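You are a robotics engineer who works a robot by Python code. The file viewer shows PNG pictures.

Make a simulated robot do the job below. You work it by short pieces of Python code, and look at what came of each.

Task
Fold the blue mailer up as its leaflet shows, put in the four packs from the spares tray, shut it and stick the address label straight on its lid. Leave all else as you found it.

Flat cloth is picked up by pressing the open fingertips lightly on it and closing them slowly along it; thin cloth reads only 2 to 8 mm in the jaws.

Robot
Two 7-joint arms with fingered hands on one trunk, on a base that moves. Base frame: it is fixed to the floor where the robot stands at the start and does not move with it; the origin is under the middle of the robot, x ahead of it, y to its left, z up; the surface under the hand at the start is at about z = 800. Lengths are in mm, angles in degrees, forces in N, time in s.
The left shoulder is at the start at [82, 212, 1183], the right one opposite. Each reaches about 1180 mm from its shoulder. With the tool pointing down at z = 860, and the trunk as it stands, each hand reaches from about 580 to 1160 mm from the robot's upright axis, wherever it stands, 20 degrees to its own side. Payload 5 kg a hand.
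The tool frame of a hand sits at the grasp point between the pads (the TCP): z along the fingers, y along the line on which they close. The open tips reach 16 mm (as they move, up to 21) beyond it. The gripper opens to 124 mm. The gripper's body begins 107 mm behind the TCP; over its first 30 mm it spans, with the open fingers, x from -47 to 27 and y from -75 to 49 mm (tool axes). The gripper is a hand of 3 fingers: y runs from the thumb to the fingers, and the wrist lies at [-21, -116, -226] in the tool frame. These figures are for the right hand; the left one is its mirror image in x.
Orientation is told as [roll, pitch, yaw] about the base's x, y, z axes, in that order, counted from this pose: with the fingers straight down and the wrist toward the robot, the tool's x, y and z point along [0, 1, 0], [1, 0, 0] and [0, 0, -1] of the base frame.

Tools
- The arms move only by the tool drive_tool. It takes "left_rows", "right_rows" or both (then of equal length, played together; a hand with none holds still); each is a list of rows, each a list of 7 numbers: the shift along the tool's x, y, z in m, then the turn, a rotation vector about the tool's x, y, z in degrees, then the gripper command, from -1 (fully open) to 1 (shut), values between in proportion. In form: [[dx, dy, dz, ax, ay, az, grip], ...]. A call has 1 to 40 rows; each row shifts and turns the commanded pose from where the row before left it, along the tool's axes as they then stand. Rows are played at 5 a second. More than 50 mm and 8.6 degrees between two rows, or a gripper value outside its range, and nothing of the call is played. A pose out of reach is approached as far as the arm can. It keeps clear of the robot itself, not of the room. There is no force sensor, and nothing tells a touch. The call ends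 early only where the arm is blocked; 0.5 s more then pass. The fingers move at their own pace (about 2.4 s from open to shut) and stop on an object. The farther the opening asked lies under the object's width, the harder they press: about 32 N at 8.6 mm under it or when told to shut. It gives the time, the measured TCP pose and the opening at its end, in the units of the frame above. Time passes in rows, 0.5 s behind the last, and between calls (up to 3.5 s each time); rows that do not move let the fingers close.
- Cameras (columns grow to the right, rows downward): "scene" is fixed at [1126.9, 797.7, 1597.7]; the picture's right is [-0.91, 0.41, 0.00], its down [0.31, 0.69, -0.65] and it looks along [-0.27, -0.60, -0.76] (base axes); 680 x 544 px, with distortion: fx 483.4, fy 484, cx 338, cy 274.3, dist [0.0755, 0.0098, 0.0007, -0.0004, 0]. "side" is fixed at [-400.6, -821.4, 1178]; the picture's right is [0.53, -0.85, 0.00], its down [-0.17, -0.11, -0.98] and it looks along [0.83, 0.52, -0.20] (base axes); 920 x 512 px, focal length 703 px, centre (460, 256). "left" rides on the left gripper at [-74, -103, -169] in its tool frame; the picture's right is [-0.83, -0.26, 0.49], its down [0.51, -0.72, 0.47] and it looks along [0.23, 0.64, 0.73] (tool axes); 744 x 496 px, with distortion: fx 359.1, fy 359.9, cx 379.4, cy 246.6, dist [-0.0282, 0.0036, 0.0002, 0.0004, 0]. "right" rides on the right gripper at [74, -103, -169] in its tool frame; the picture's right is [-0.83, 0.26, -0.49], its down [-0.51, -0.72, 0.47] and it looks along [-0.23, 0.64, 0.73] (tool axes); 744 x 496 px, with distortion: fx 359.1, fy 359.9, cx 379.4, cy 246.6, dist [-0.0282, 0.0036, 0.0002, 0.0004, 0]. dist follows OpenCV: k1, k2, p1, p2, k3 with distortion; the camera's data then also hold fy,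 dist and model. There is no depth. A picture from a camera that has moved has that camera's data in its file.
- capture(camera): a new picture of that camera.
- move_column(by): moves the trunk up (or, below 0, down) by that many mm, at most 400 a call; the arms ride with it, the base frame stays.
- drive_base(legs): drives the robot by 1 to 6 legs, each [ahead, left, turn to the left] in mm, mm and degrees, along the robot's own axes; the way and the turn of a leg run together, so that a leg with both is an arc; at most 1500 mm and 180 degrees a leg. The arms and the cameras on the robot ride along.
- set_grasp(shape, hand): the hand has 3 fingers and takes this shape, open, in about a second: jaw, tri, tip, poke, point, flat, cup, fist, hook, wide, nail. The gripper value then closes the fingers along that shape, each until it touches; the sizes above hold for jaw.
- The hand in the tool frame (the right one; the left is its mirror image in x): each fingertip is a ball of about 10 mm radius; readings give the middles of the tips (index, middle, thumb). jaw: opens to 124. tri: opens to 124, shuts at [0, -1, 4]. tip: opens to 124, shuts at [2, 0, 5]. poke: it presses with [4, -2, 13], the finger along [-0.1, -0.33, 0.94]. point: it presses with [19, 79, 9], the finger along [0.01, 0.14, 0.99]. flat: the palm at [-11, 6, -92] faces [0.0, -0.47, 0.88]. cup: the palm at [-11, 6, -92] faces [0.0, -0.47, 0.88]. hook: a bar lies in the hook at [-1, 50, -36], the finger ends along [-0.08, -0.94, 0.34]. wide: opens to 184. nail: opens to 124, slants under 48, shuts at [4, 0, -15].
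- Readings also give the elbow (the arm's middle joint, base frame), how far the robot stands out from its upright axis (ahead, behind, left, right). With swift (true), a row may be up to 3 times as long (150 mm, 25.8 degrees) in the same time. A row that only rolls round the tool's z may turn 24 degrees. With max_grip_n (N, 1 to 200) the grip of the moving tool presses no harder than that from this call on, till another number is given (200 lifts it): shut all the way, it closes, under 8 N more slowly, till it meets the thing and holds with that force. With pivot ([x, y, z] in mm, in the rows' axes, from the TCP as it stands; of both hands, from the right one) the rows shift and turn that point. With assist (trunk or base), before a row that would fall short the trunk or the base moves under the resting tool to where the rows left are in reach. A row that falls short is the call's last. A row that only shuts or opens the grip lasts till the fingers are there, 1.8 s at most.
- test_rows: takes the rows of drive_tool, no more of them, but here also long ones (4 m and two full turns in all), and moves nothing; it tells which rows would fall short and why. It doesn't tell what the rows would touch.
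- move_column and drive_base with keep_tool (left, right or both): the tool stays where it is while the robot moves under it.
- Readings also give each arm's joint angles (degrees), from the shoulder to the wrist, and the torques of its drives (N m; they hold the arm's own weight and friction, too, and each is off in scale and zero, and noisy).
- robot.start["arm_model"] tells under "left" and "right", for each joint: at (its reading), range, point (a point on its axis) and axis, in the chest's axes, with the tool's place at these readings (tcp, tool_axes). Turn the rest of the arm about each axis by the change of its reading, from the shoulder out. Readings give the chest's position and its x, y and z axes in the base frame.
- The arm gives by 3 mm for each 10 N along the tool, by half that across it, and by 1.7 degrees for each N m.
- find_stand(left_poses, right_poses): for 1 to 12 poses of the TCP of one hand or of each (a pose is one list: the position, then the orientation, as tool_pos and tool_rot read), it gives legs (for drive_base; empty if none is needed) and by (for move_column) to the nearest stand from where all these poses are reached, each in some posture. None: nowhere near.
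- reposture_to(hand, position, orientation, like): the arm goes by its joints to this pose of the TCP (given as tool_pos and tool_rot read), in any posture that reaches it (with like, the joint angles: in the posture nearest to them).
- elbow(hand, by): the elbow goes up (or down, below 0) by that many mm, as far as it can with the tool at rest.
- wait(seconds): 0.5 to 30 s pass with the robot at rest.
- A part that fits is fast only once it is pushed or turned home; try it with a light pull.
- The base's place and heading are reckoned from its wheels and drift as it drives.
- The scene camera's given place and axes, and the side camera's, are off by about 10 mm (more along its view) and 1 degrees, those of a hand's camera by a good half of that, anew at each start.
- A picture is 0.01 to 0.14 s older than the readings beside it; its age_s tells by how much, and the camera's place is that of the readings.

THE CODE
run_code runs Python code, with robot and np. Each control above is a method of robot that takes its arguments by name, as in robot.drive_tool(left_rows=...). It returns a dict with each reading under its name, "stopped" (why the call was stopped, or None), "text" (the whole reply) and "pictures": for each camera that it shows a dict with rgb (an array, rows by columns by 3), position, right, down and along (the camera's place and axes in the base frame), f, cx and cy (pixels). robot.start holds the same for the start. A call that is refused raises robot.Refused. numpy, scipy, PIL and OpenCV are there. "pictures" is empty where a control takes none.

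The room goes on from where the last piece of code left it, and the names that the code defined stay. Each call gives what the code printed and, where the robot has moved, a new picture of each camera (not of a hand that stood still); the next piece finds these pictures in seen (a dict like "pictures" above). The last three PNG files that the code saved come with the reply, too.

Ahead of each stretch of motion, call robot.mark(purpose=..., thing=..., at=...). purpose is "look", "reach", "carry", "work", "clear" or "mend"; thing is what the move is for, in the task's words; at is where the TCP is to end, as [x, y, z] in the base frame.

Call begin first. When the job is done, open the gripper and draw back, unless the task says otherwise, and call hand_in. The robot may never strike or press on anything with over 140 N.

Request:
begin()

```text
The code runs in /workdir/runs/start0.
t: 0.0
left_tool_pos: [834.6, -51.2, 1091.9]
left_tool_rot: [0.1, 0.0, 0.0]
left_opening: 123.4
left_shape: jaw
left_fingertips: [[-9.4, 71.1, 3.8], [16.1, 71.2, 4.5], [-0.3, -72.1, 2.1]]
left_joint angles: [109.7, 16.6, -57.3, 91.5, 43.4, -101.4, 56.1]
left_joint torques: [43.56, -6.17, 14.16, -0.16, -1.06, 1.13, -0.88]
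left_elbow: [547.8, 317.7, 1108.7]
right_tool_pos: [510.6, -527.5, 1006.3]
right_tool_rot: [0.0, 0.0, 0.0]
right_opening: 123.6
right_shape: jaw
right_fingertips: [[9.5, 71.1, 3.8], [-16.3, 71.4, 5.0], [0.3, -72.4, 2.2]]
right_joint angles: [30.6, 146.3, -38.9, 128.9, 43.9, 3.4, 86.6]
right_joint torques: [13.34, 24.53, 8.41, -9.04, 0.24, 0.21, 0.35]
right_elbow: [113.2, -496.1, 1565.8]
trunk travel left (down, up): [-377.0, 186.0]
robot x, y, heading: [2.0, -0.9, 0.3]
stands out: [930.0, 278.0, 409.0, 621.0]
chest position: [65.4, 0.9, 1193.0]
chest axes: [[0.8563, 0.0, -0.5165], [0.0, 1.0, 0.0], [0.5165, 0.0, 0.8563]]
at 0 s; pictures: scene, right, left, side
```

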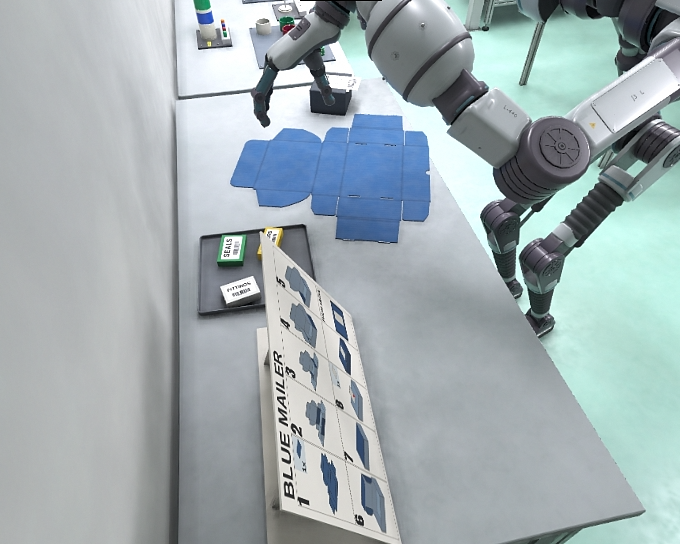

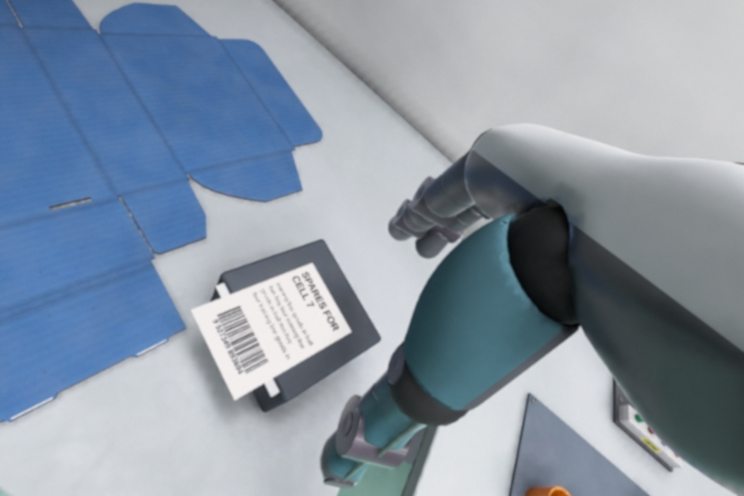

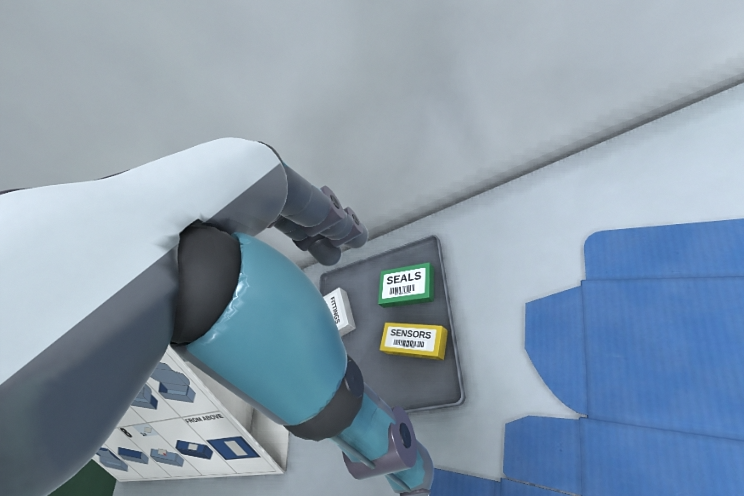

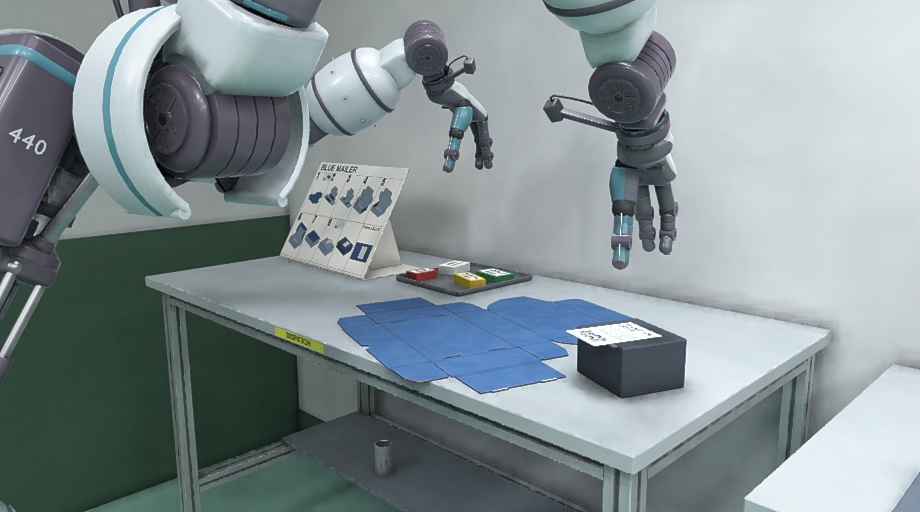

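```python
import cv2, numpy as np, os, json
from PIL import Image
print(robot.start.keys())
P=robot.start['pictures']
for k,v in P.items():
    print(k,{a:(b if a!='rgb' else b.shape) for a,b in v.items()})
print(robot.start['arm_model'])
def crop(p,x0,y0,x1,y1,s,name):
    im=p['rgb'] if isinstance(p,dict) else p
    c=cv2.resize(im[y0:y1,x0:x1],None,fx=s,fy=s,interpolation=cv2.INTER_CUBIC)
    Image.fromarray(c).save(name)
crop(P['scene'],240,220,420,544,4,'a.png')
crop(P['side'],270,150,430,290,7,'b.png')
crop(P['left'],80,330,310,496,5,'c.png')
```

```text
dict_keys(['stopped', 'text', 't', 'left_tool_pos', 'left_tool_rot', 'left_opening', 'left_shape', 'left_fingertips', 'left_joint angles', 'left_joint torques', 'left_elbow', 'right_tool_pos', 'right_tool_rot', 'right_opening', 'right_shape', 'right_fingertips', 'right_joint angles', 'right_joint torques', 'right_elbow', 'trunk travel left (down, up)', 'robot x, y, heading', 'stands out', 'chest position', 'chest axes', 'pictures', 'arm_model'])
scene {'position': array([1126.9,  797.7, 1597.7]), 'right': array([-0.9128,  0.4083,  0.    ]), 'down': array([ 0.3091,  0.691 , -0.6535]), 'along': array([-0.2668, -0.5965, -0.757 ]), 'f': 483.4, 'cx': 338.0, 'cy': 274.3, 'fy': 484.0, 'dist': array([ 0.0755,  0.0098,  0.0007, -0.0004,  0.    ]), 'model': 'radial', 'age_s': 0.087, 'rgb': (544, 680, 3)}
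right {'position': array([ 407.3, -453.8, 1173.2]), 'right': array([ 0.261 , -0.83  ,  0.4929]), 'down': array([-0.7211, -0.5071, -0.472 ]), 'along': array([ 0.6417, -0.2322, -0.731 ]), 'f': 359.1, 'cx': 379.4, 'cy': 246.6, 'fy': 359.9, 'dist': array([-0.0282,  0.0036,  0.0002,  0.0004,  0.    ]), 'model': 'radial', 'age_s': 0.087, 'rgb': (496, 744, 3)}
left {'position': array([ 730.7, -126.5, 1262. ]), 'right': array([-0.2617, -0.8297, -0.4931]), 'down': array([-0.7224,  0.5072, -0.4701]), 'along': array([ 0.6401,  0.2332, -0.7321]), 'f': 359.1, 'cx': 379.4, 'cy': 246.6, 'fy': 359.9, 'dist': array([-0.0282,  0.0036,  0.0002,  0.0004,  0.    ]), 'model': 'radial', 'age_s': 0.095, 'rgb': (496, 744, 3)}
side {'position': array([-400.6, -821.4, 1178. ]), 'right': array([ 0.5342, -0.8453,  0.    ]), 'down': array([-0.1672, -0.1057, -0.9802]), 'along': array([ 0.8286,  0.5237, -0.1978]), 'f': 703.4, 'cx': 460.0, 'cy': 256.0, 'age_s': 0.097, 'rgb': (512, 920, 3)}
{'left': {'at': [109.66, 16.59, -57.28, 91.51, 43.4, -101.42, 56.12], 'range': [[-66.0, 170.0], [-23.0, 147.0], [-147.0, 147.0], [2.0, 144.0], [-164.0, 164.0], [-115.0, 115.0], [-172.0, 172.0]], 'point': [[20.0, 127.9, 0.0], [20.0, 211.7, 0.0], [149.5, 252.7, 46.3], [453.4, 319.3, 175.4], [488.7, 213.9, 269.7], [494.9, -30.4, 444.2], [545.9, -30.4, 423.6]], 'axis': [[0.0, -1.0, 0.0], [-0.3364, 0.0, 0.9417], [-0.9025, -0.2855, -0.3224], [0.4283, -0.5181, -0.7404], [-0.0206, 0.8135, -0.5812], [-0.3096, -0.5579, -0.77], [-0.9277, -0.0003, 0.3732]], 'slides': [False, False, False, False, False, False, False], 'tcp': [710.5, -51.7, 310.8], 'tool_axes': [[-0.0005, 1.0, -0.0004], [0.8564, 0.0006, 0.5163], [0.5163, -0.0001, -0.8564]]}, 'right': {'at': [30.6, 146.35, -38.93, 128.95, 43.85, 3.35, 86.61], 'range': [[-66.0, 170.0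], [-23.0, 147.0], [-147.0, 147.0], [2.0, 144.0], [-164.0, 164.0], [-115.0, 115.0], [-172.0, 172.0]], 'point': [[20.0, -128.0, 0.0], [20.0, -211.7, 0.0], [-40.8, -291.3, 102.8], [-152.3, -495.6, 346.2], [-14.3, -531.2, 315.3], [263.4, -548.7, 202.6], [314.5, -548.7, 182.1]], 'axis': [[0.0, -1.0, 0.0], [-0.8607, 0.0, -0.5091], [-0.4238, -0.5542, 0.7165], [0.3214, 0.6475, 0.691], [0.925, -0.0584, -0.3755], [0.3722, -0.0595, 0.9262], [0.9279, 0.0, -0.3729]], 'slides': [False, False, False, False, False, False, False], 'tcp': [479.1, -527.4, 69.3], 'tool_axes': [[0.0001, 1.0, 0.0002], [0.8562, -0.0002, 0.5166], [0.5166, 0.0001, -0.8562]]}}
at 0 s; pictures: a.png, b.png, c.png
```

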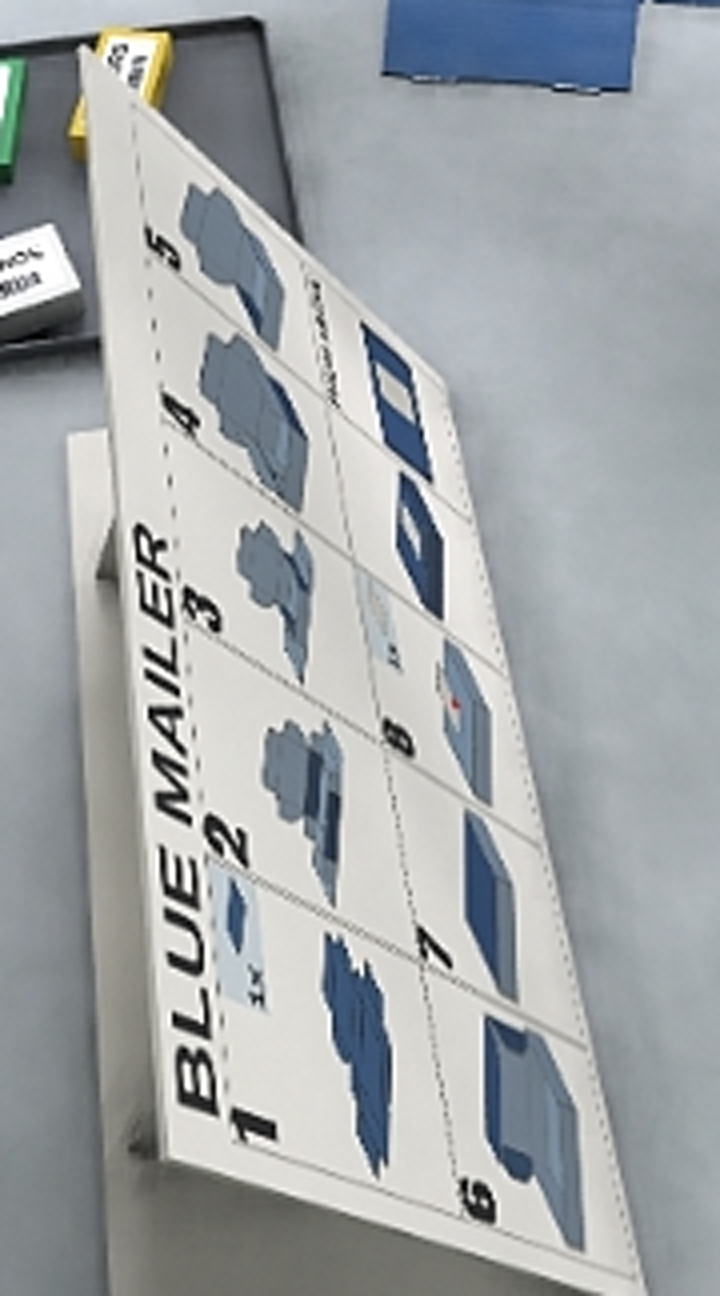

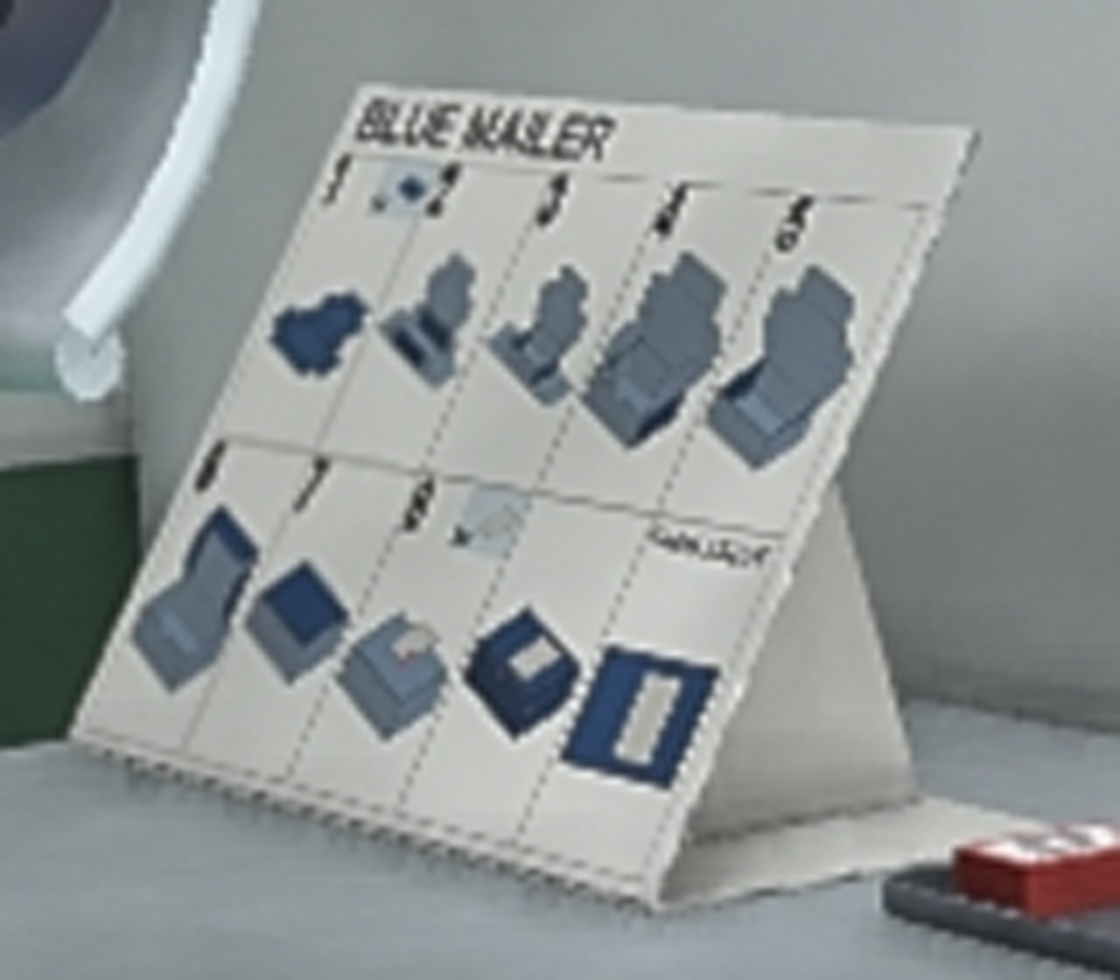

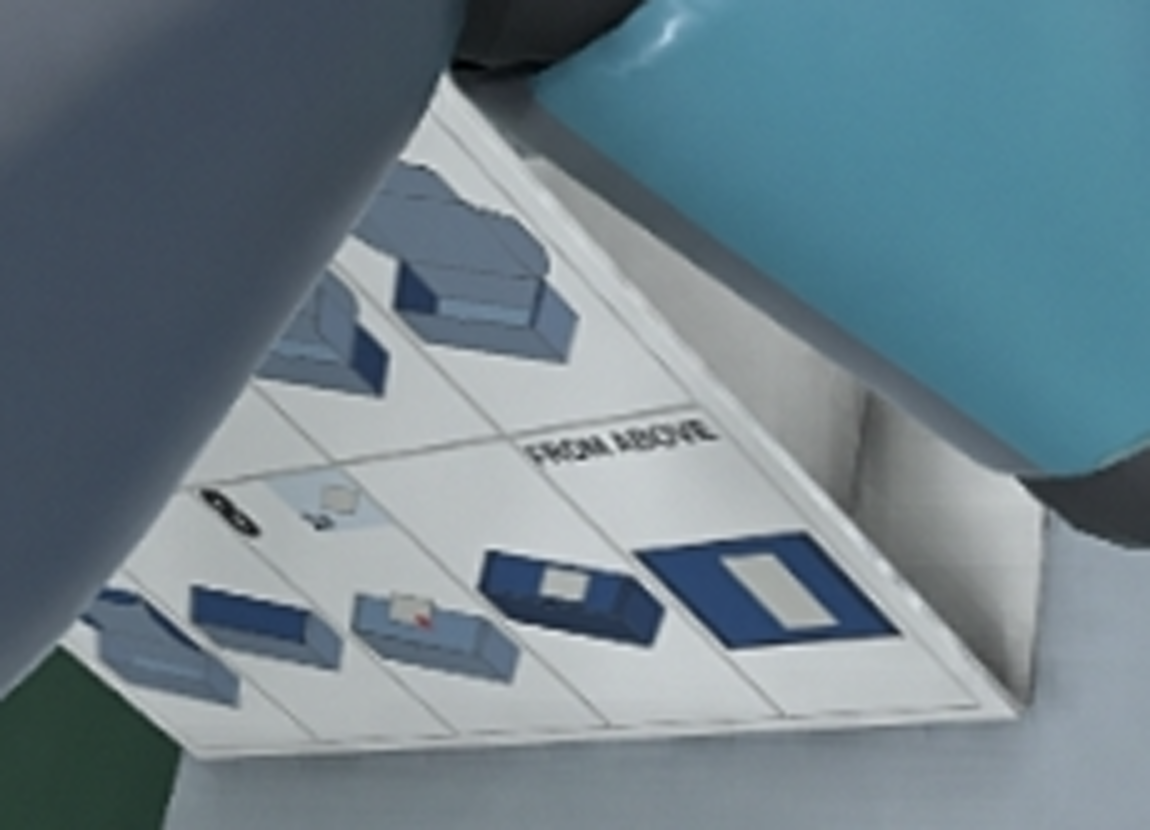

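```python
from scipy.spatial.transform import Rotation as Rot
def camK(p):
    return np.array([[p['f'],0,p['cx']],[0,p.get('fy',p['f']),p['cy']],[0,0,1.]]), np.array(p.get('dist',np.zeros(5)),float)
def camR(p):
    R=np.array([p['right'],p['down'],p['along']],float)
    u,_,vt=np.linalg.svd(R); return u@vt
def proj(p,X):
    X=np.asarray(X,float); sh=X.shape
    Xc=(X.reshape(-1,3)-p['position'])@camR(p).T
    K,d=camK(p)
    x=Xc[:,0]/Xc[:,2]; y=Xc[:,1]/Xc[:,2]; r2=x*x+y*y
    k=1+d[0]*r2+d[1]*r2*r2+d[4]*r2**3
    xd=x*k+2*d[2]*x*y+d[3]*(r2+2*x*x); yd=y*k+d[2]*(r2+2*y*y)+2*d[3]*x*y
    uv=np.stack([K[0,0]*xd+K[0,2],K[1,1]*yd+K[1,2]],-1)
    uv[(Xc[:,2]<=1)|(r2>3.5)]=-1e4
    return uv.reshape(sh[:-1]+(2,))
def ray(p,uv):
    K,d=camK(p)
    n=cv2.undistortPointsIter(np.array(uv,float).reshape(-1,1,2),K,d,None,None,(3,50,1e-9)).reshape(-1,2)
    v=np.c_[n,np.ones(len(n))]@camR(p)
    v/=np.linalg.norm(v,axis=1,keepdims=True)
    return v if np.ndim(uv)>1 else v[0]
def onz(p,uv,z):
    v=ray(p,uv); o=np.array(p['position'])
    return o+v*((z-o[2])/v[...,2])[...,None]
def tri(obs):
    A=np.zeros((3,3));b=np.zeros(3)
    for p,uv in obs:
        v=ray(p,uv);M=np.eye(3)-np.outer(v,v);A+=M;b+=M@p['position']
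    X=np.linalg.solve(A,b)
    return X,[np.round(proj(p,X)-uv,1) for p,uv in obs]
def ortho(p,x0,x1,y0,y1,z,s=2,grid=50):
    # picture: up = +x, left = +y
    xs=np.arange(x1,x0,-1/s); ys=np.arange(y1,y0,-1/s)
    X,Y=np.meshgrid(xs,ys,indexing='ij')
    uv=proj(p,np.stack([X,Y,np.full_like(X,z)],-1)).astype(np.float32)
    im=cv2.remap(p['rgb'],uv[...,0],uv[...,1],cv2.INTER_CUBIC)
    im=im.copy()
    if grid:
        for x in np.arange(np.ceil(x0/grid)*grid,x1,grid):
            r=int((x1-x)*s); cv2.line(im,(0,r),(14,r),(255,0,0),1); cv2.putText(im,str(int(x)),(15,r+4),0,0.4,(255,0,0),1)
            for y in np.arange(np.ceil(y0/grid)*grid,y1,grid):
                c=int((y1-y)*s); cv2.circle(im,(c,r),1,(255,255,0),-1)
        for y in np.arange(np.ceil(y0/grid)*grid,y1,grid):
            c=int((y1-y)*s); cv2.line(im,(c,0),(c,10),(255,0,0),1); cv2.putText(im,str(int(y)),(c-14,22),0,0.4,(255,0,0),1)
    return im
def save(im,n): Image.fromarray(im).save(n)
np.set_printoptions(precision=1,suppress=True,linewidth=160)
save(ortho(P['scene'],400,1150,-650,450,800,1.3),'a.png')
save(ortho(P['right'],400,1150,-650,450,800,1.3),'b.png')
save(ortho(P['left'],400,1150,-650,450,800,1.3),'c.png')
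```

```text
at 0 s; pictures: a.png, b.png, c.png
```

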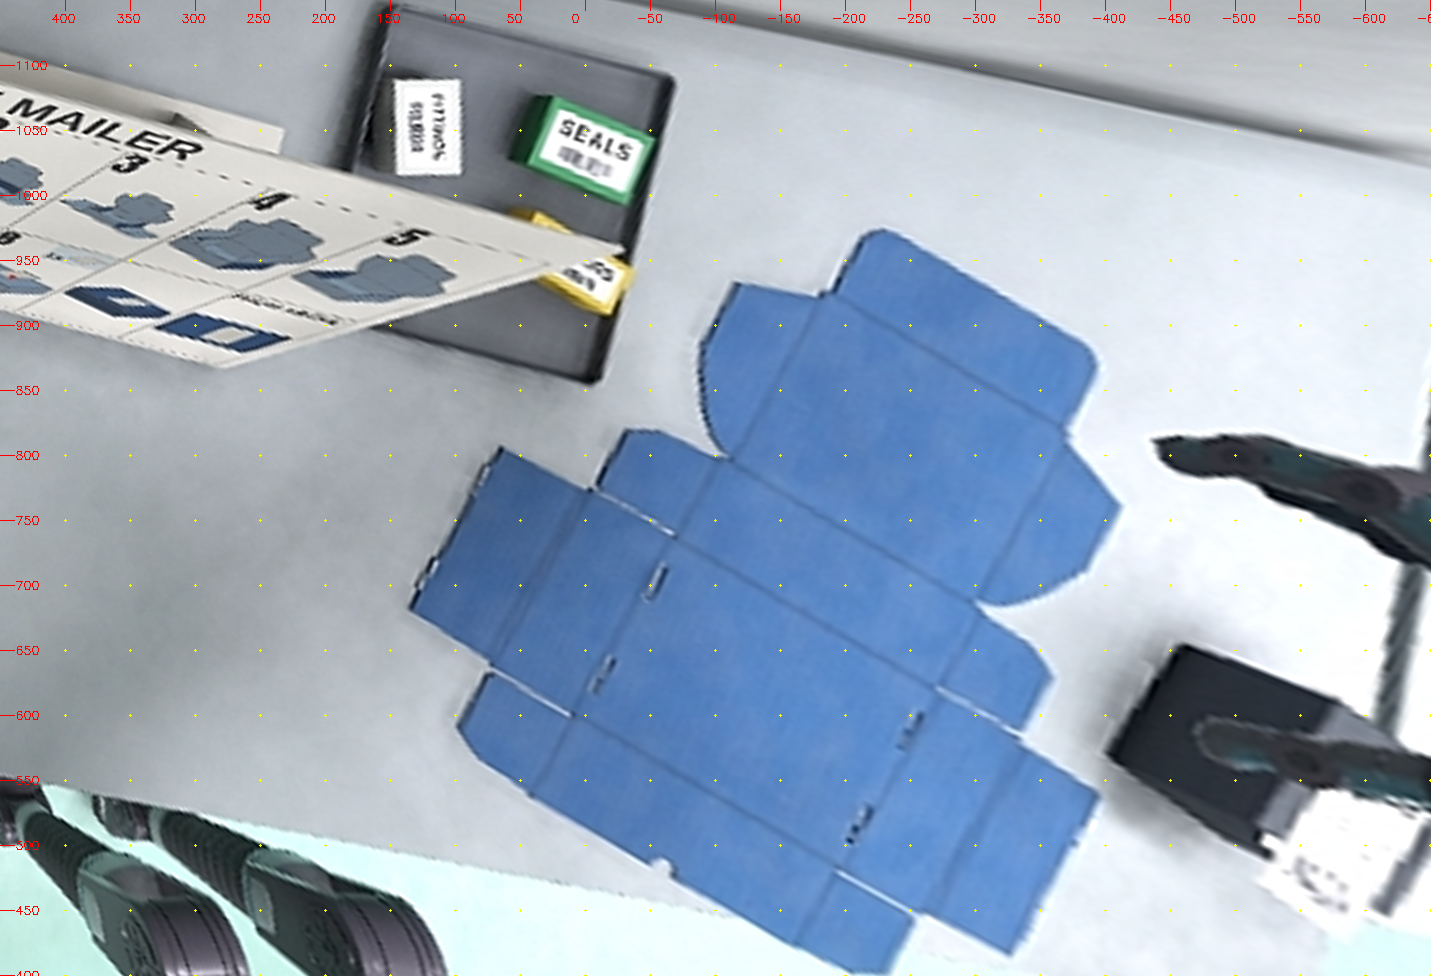

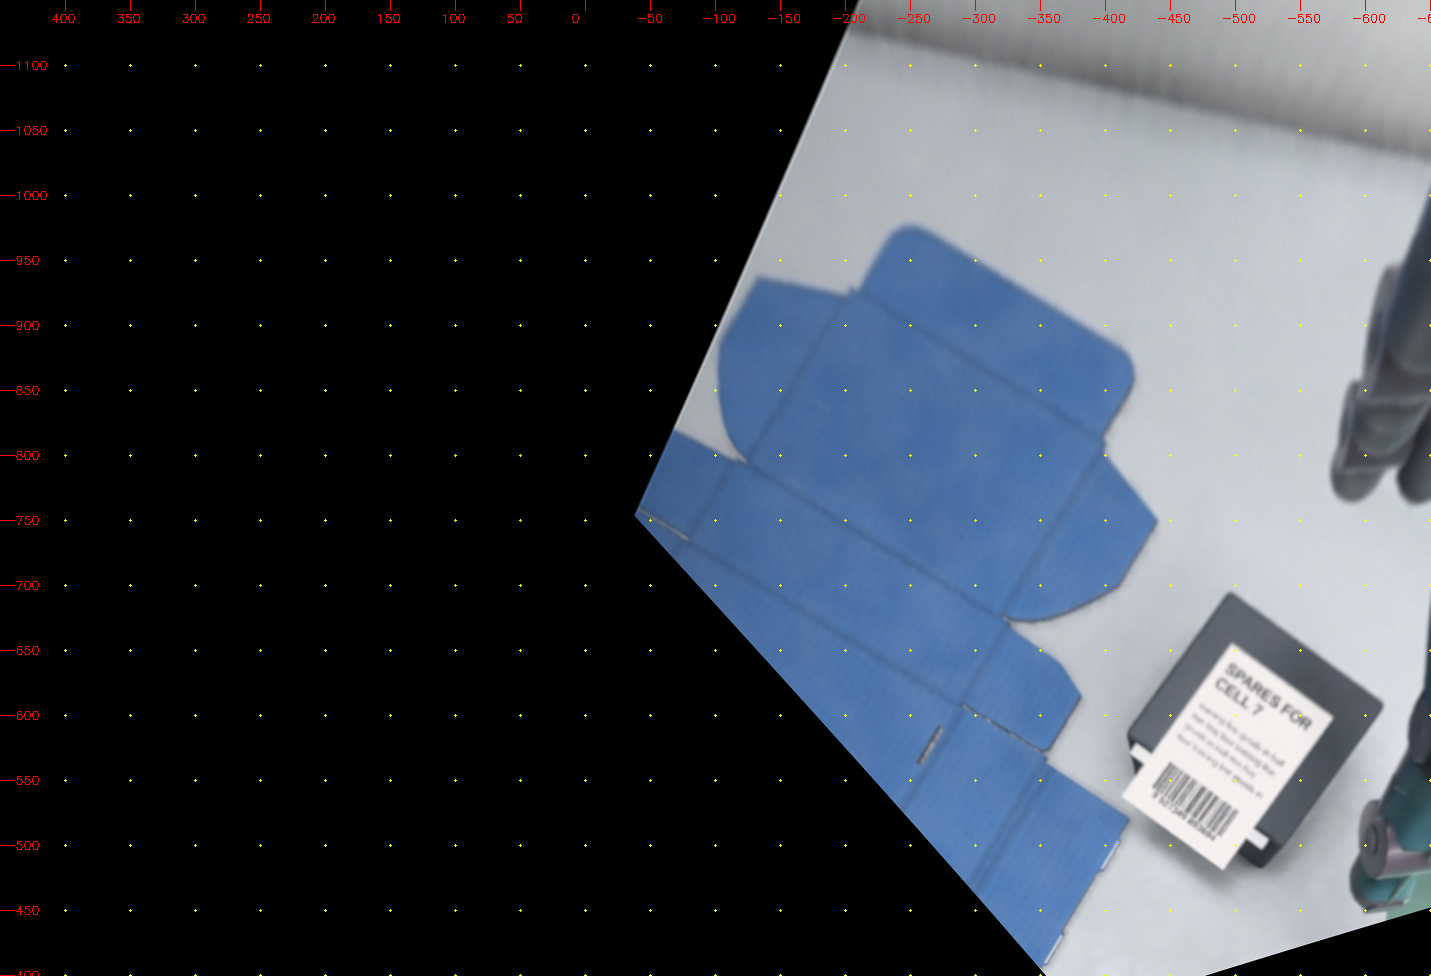

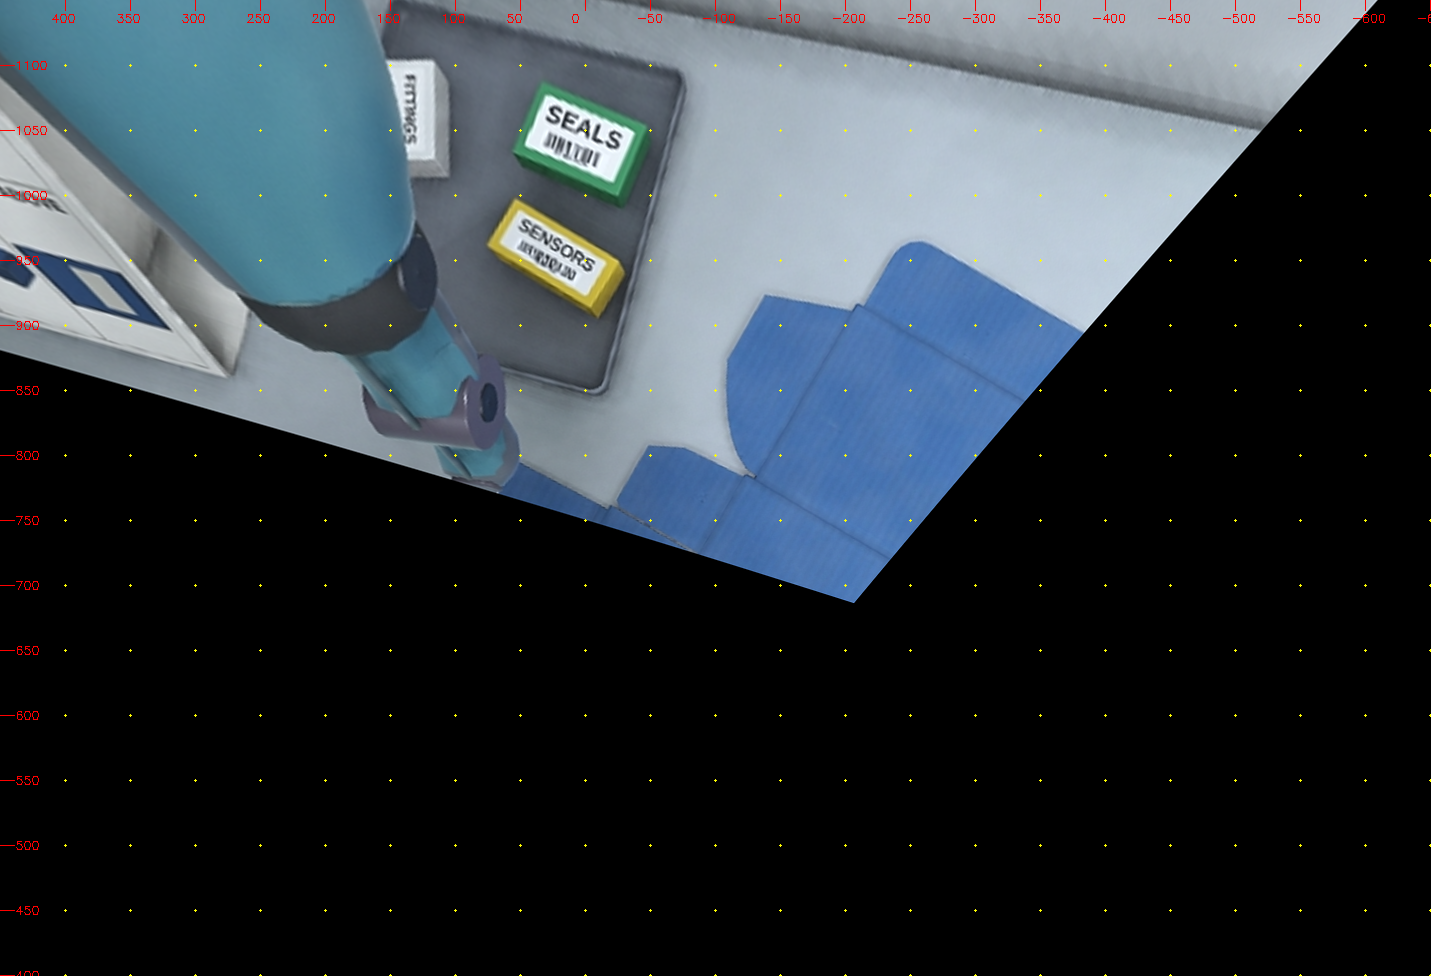

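```python
# leaflet corners
TLs=(270+362/7,150+86/7);TRs=(270+975/7,150+128/7);BLs=(270+70/7,150+737/7);BRs=(270+657/7,150+908/7)
TLc=(240+165/4,220+1158/4);TRc=(240+84/4,220+48/4);BRc=(240+452/4,220+380/4)
for n,a,b in (('TL',TLs,TLc),('TR',TRs,TRc),('BR',BRs,BRc)):
    print(n,tri([(P['side'],a),(P['scene'],b)]))
TL=tri([(P['side'],TLs),(P['scene'],TLc)])[0];TR=tri([(P['side'],TRs),(P['scene'],TRc)])[0];BR=tri([(P['side'],BRs),(P['scene'],BRc)])[0]
def plane_view(p,O,U,V,w,h,m=0.05):
    a,b=np.meshgrid(np.linspace(-m,1+m,w),np.linspace(-m,1+m,h))
    X=O+a[...,None]*U+b[...,None]*V
    uv=proj(p,X).astype(np.float32)
    return cv2.remap(p['rgb'],uv[...,0],uv[...,1],cv2.INTER_CUBIC)
U=TR-TL;V=BR-TR
print(np.linalg.norm(U),np.linalg.norm(V))
h=int(1500*np.linalg.norm(V)/np.linalg.norm(U))
save(plane_view(P['scene'],TL,U,V,1500,h),'a.png')
save(plane_view(P['side'],TL,U,V,1500,h),'b.png')
save(plane_view(P['left'],TL,U,V,1500,h),'c.png')
```

```text
TL (array([1124.3,  627.7, 1038.7]), [array([-2.5,  0.5]), array([-6.2, -3.1])])
TR (array([1010.8,  222.8, 1044.3]), [array([-1.2,  0.8]), array([-1.7, -1.5])])
BR (array([863.2, 262.5, 784.6]), [array([-4. ,  1.1]), array([-4.3, -2.1])])
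420.55646903790097 301.3556742277561
at 0 s; pictures: a.png, b.png, c.png
```

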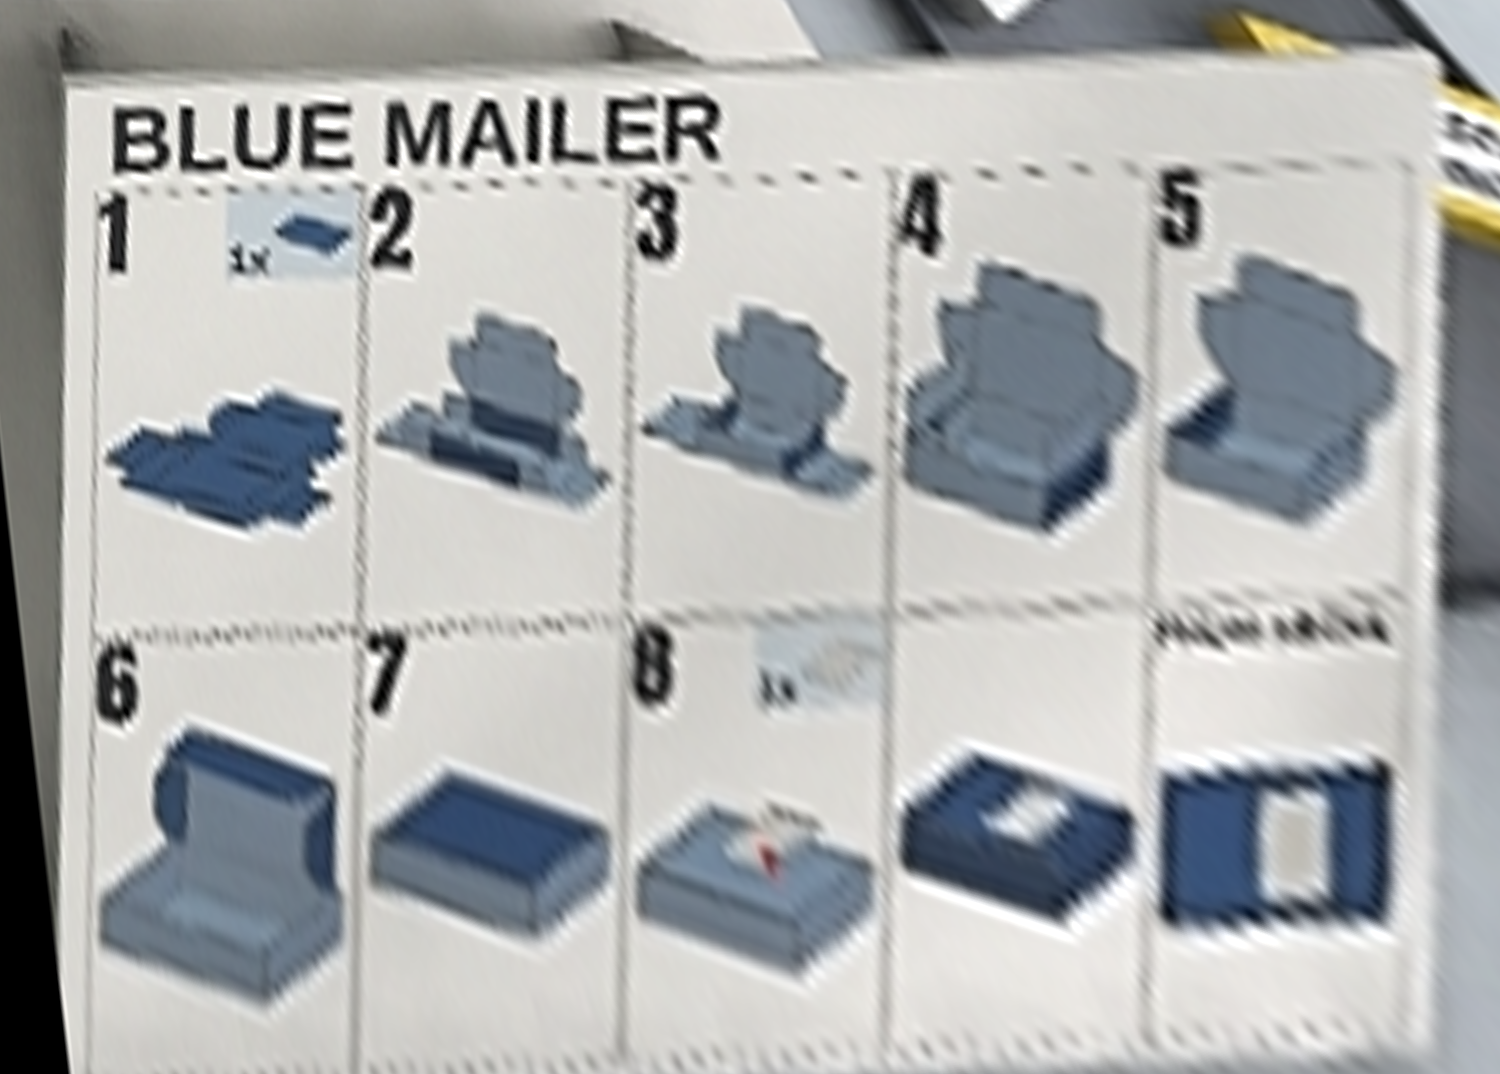

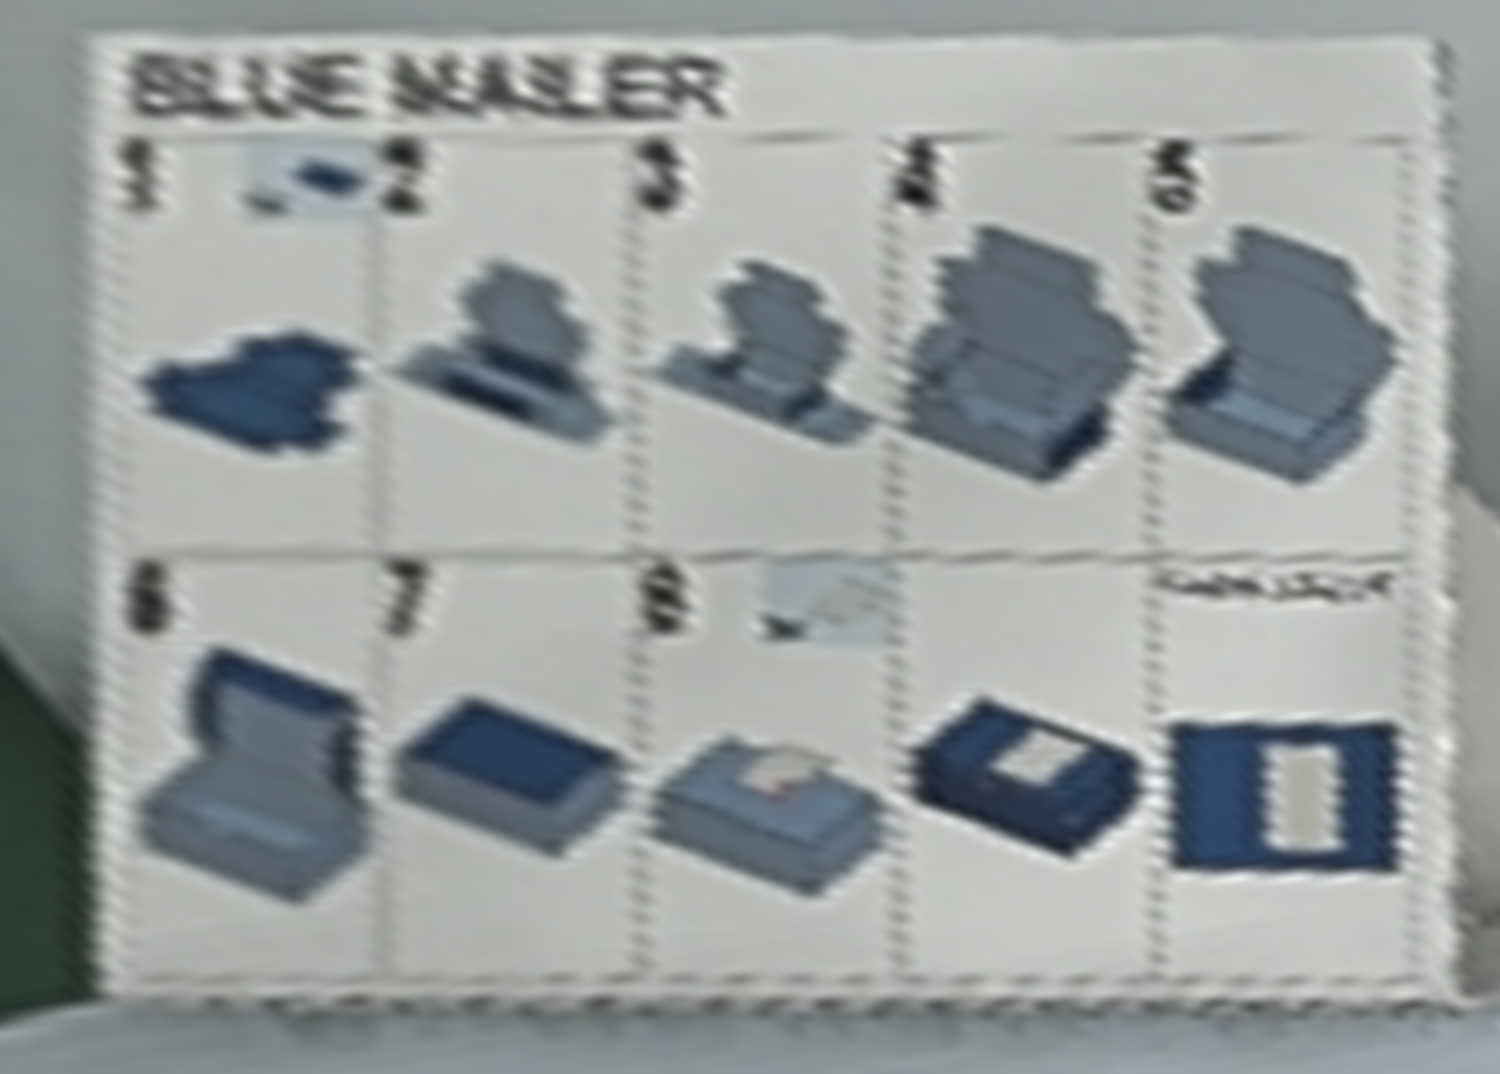

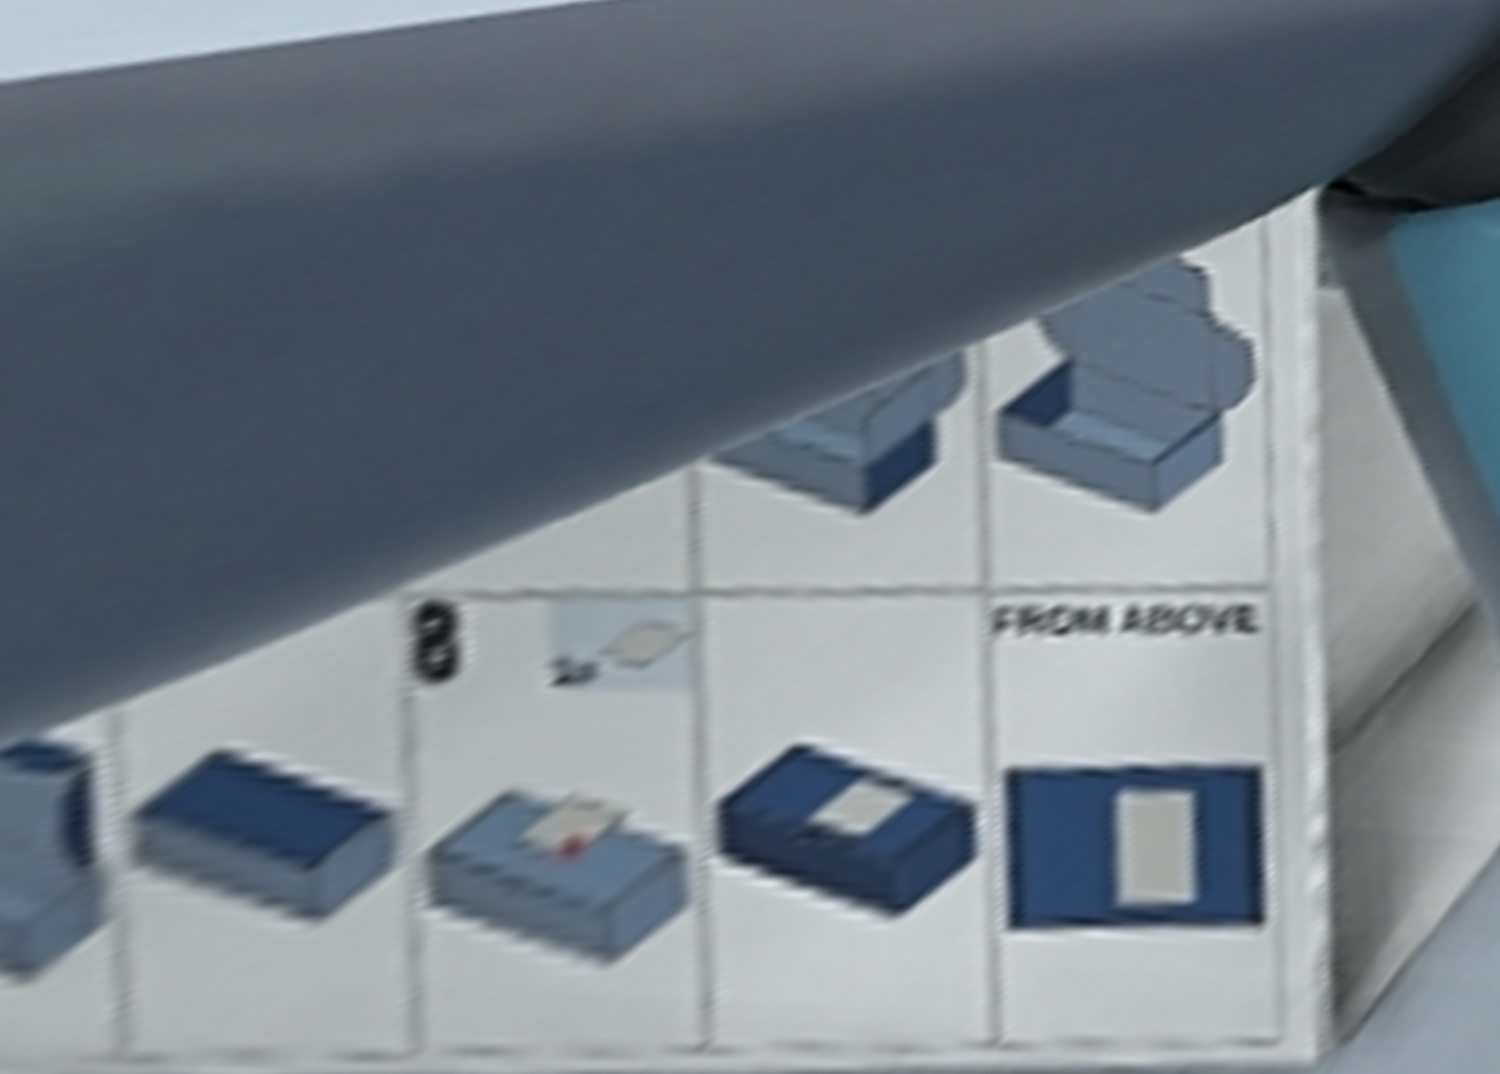

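```python
crop(P['side'],325,280,700,410,4,'a.png')
crop(P['scene'],220,100,440,255,6,'b.png')
crop(P['right'],0,0,400,440,3,'c.png')
```

```text
at 0 s; pictures: a.png, b.png, c.png
```

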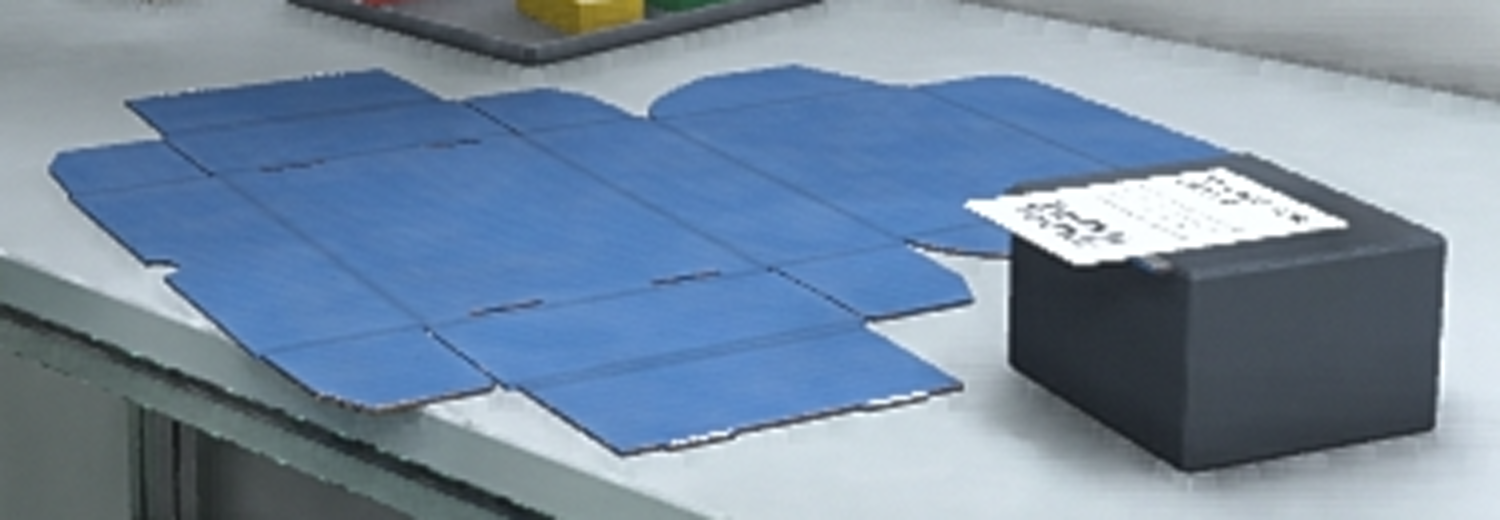

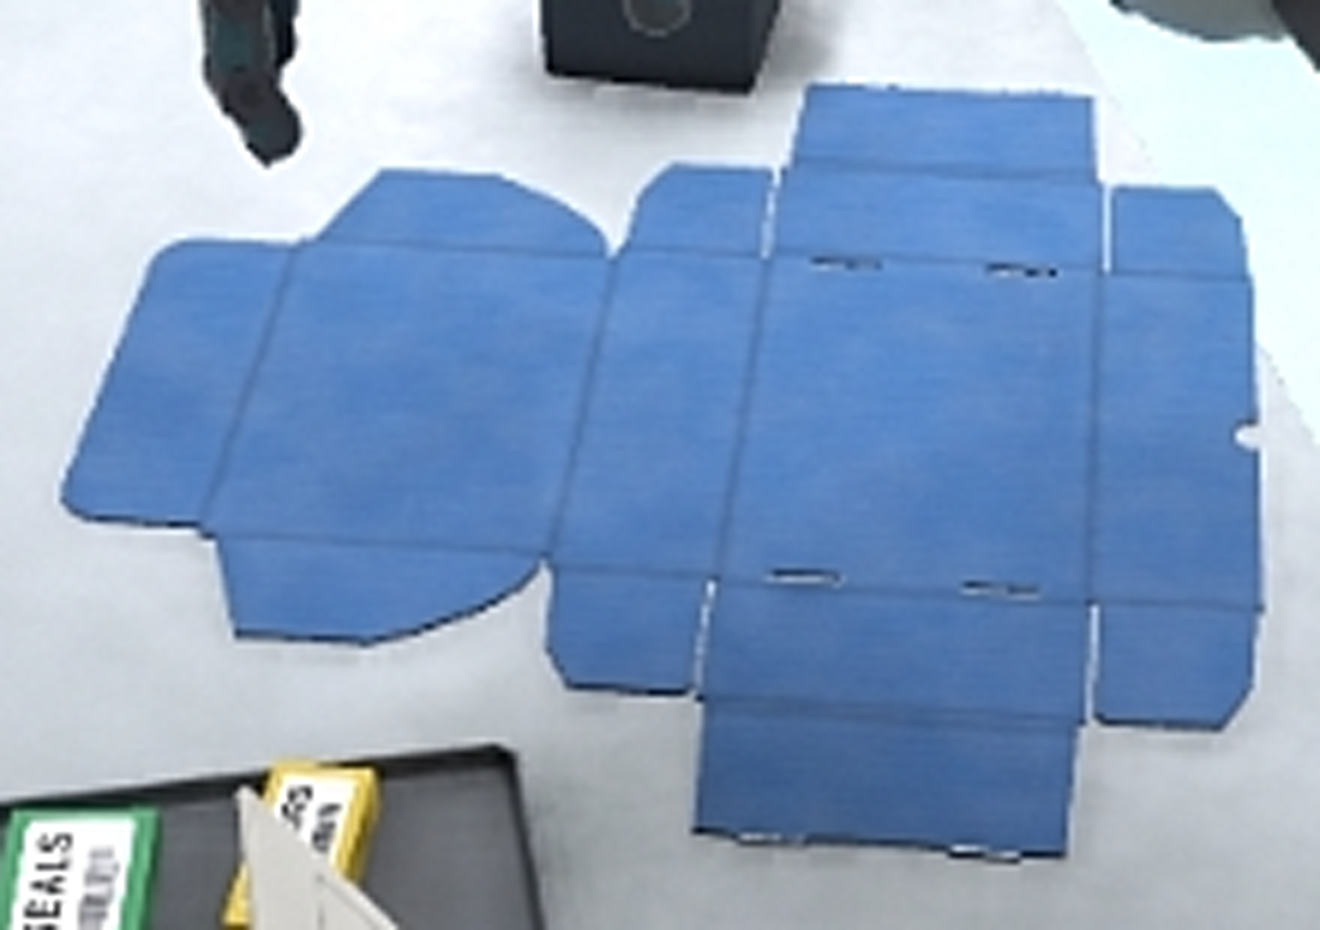

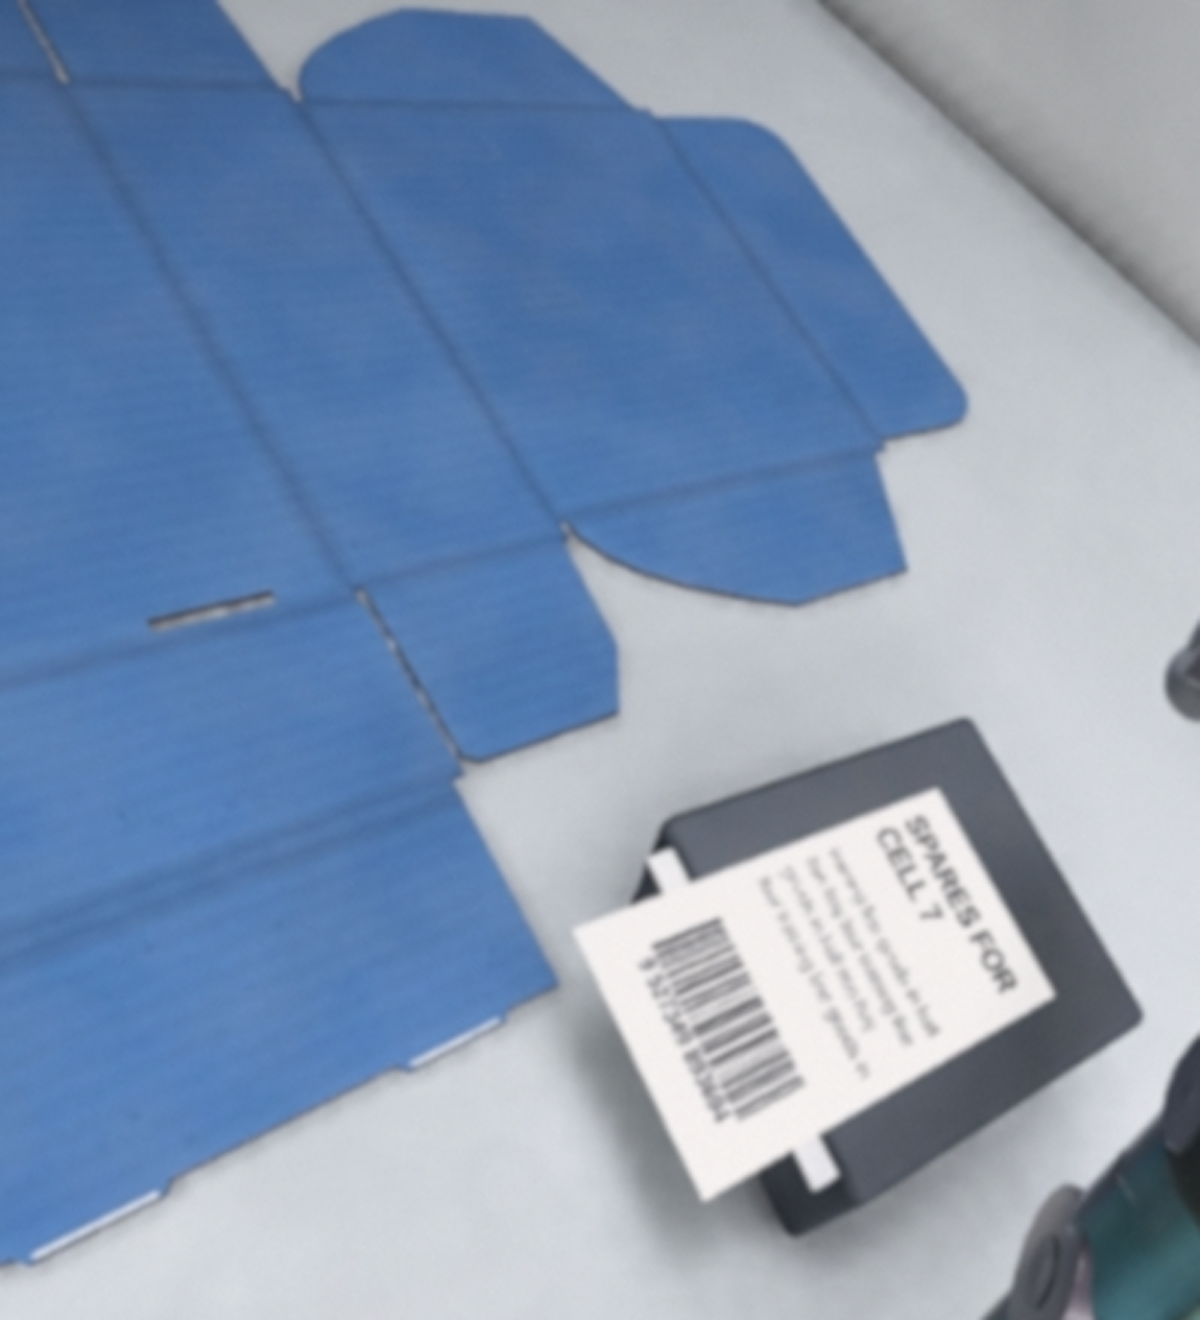

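```python
crop(P['left'],420,200,744,496,4,'a.png')
crop(P['left'],300,220,480,430,6,'b.png')
crop(P['side'],380,245,550,305,8,'c.png')
```

```text
at 0 s; pictures: a.png, b.png, c.png
```

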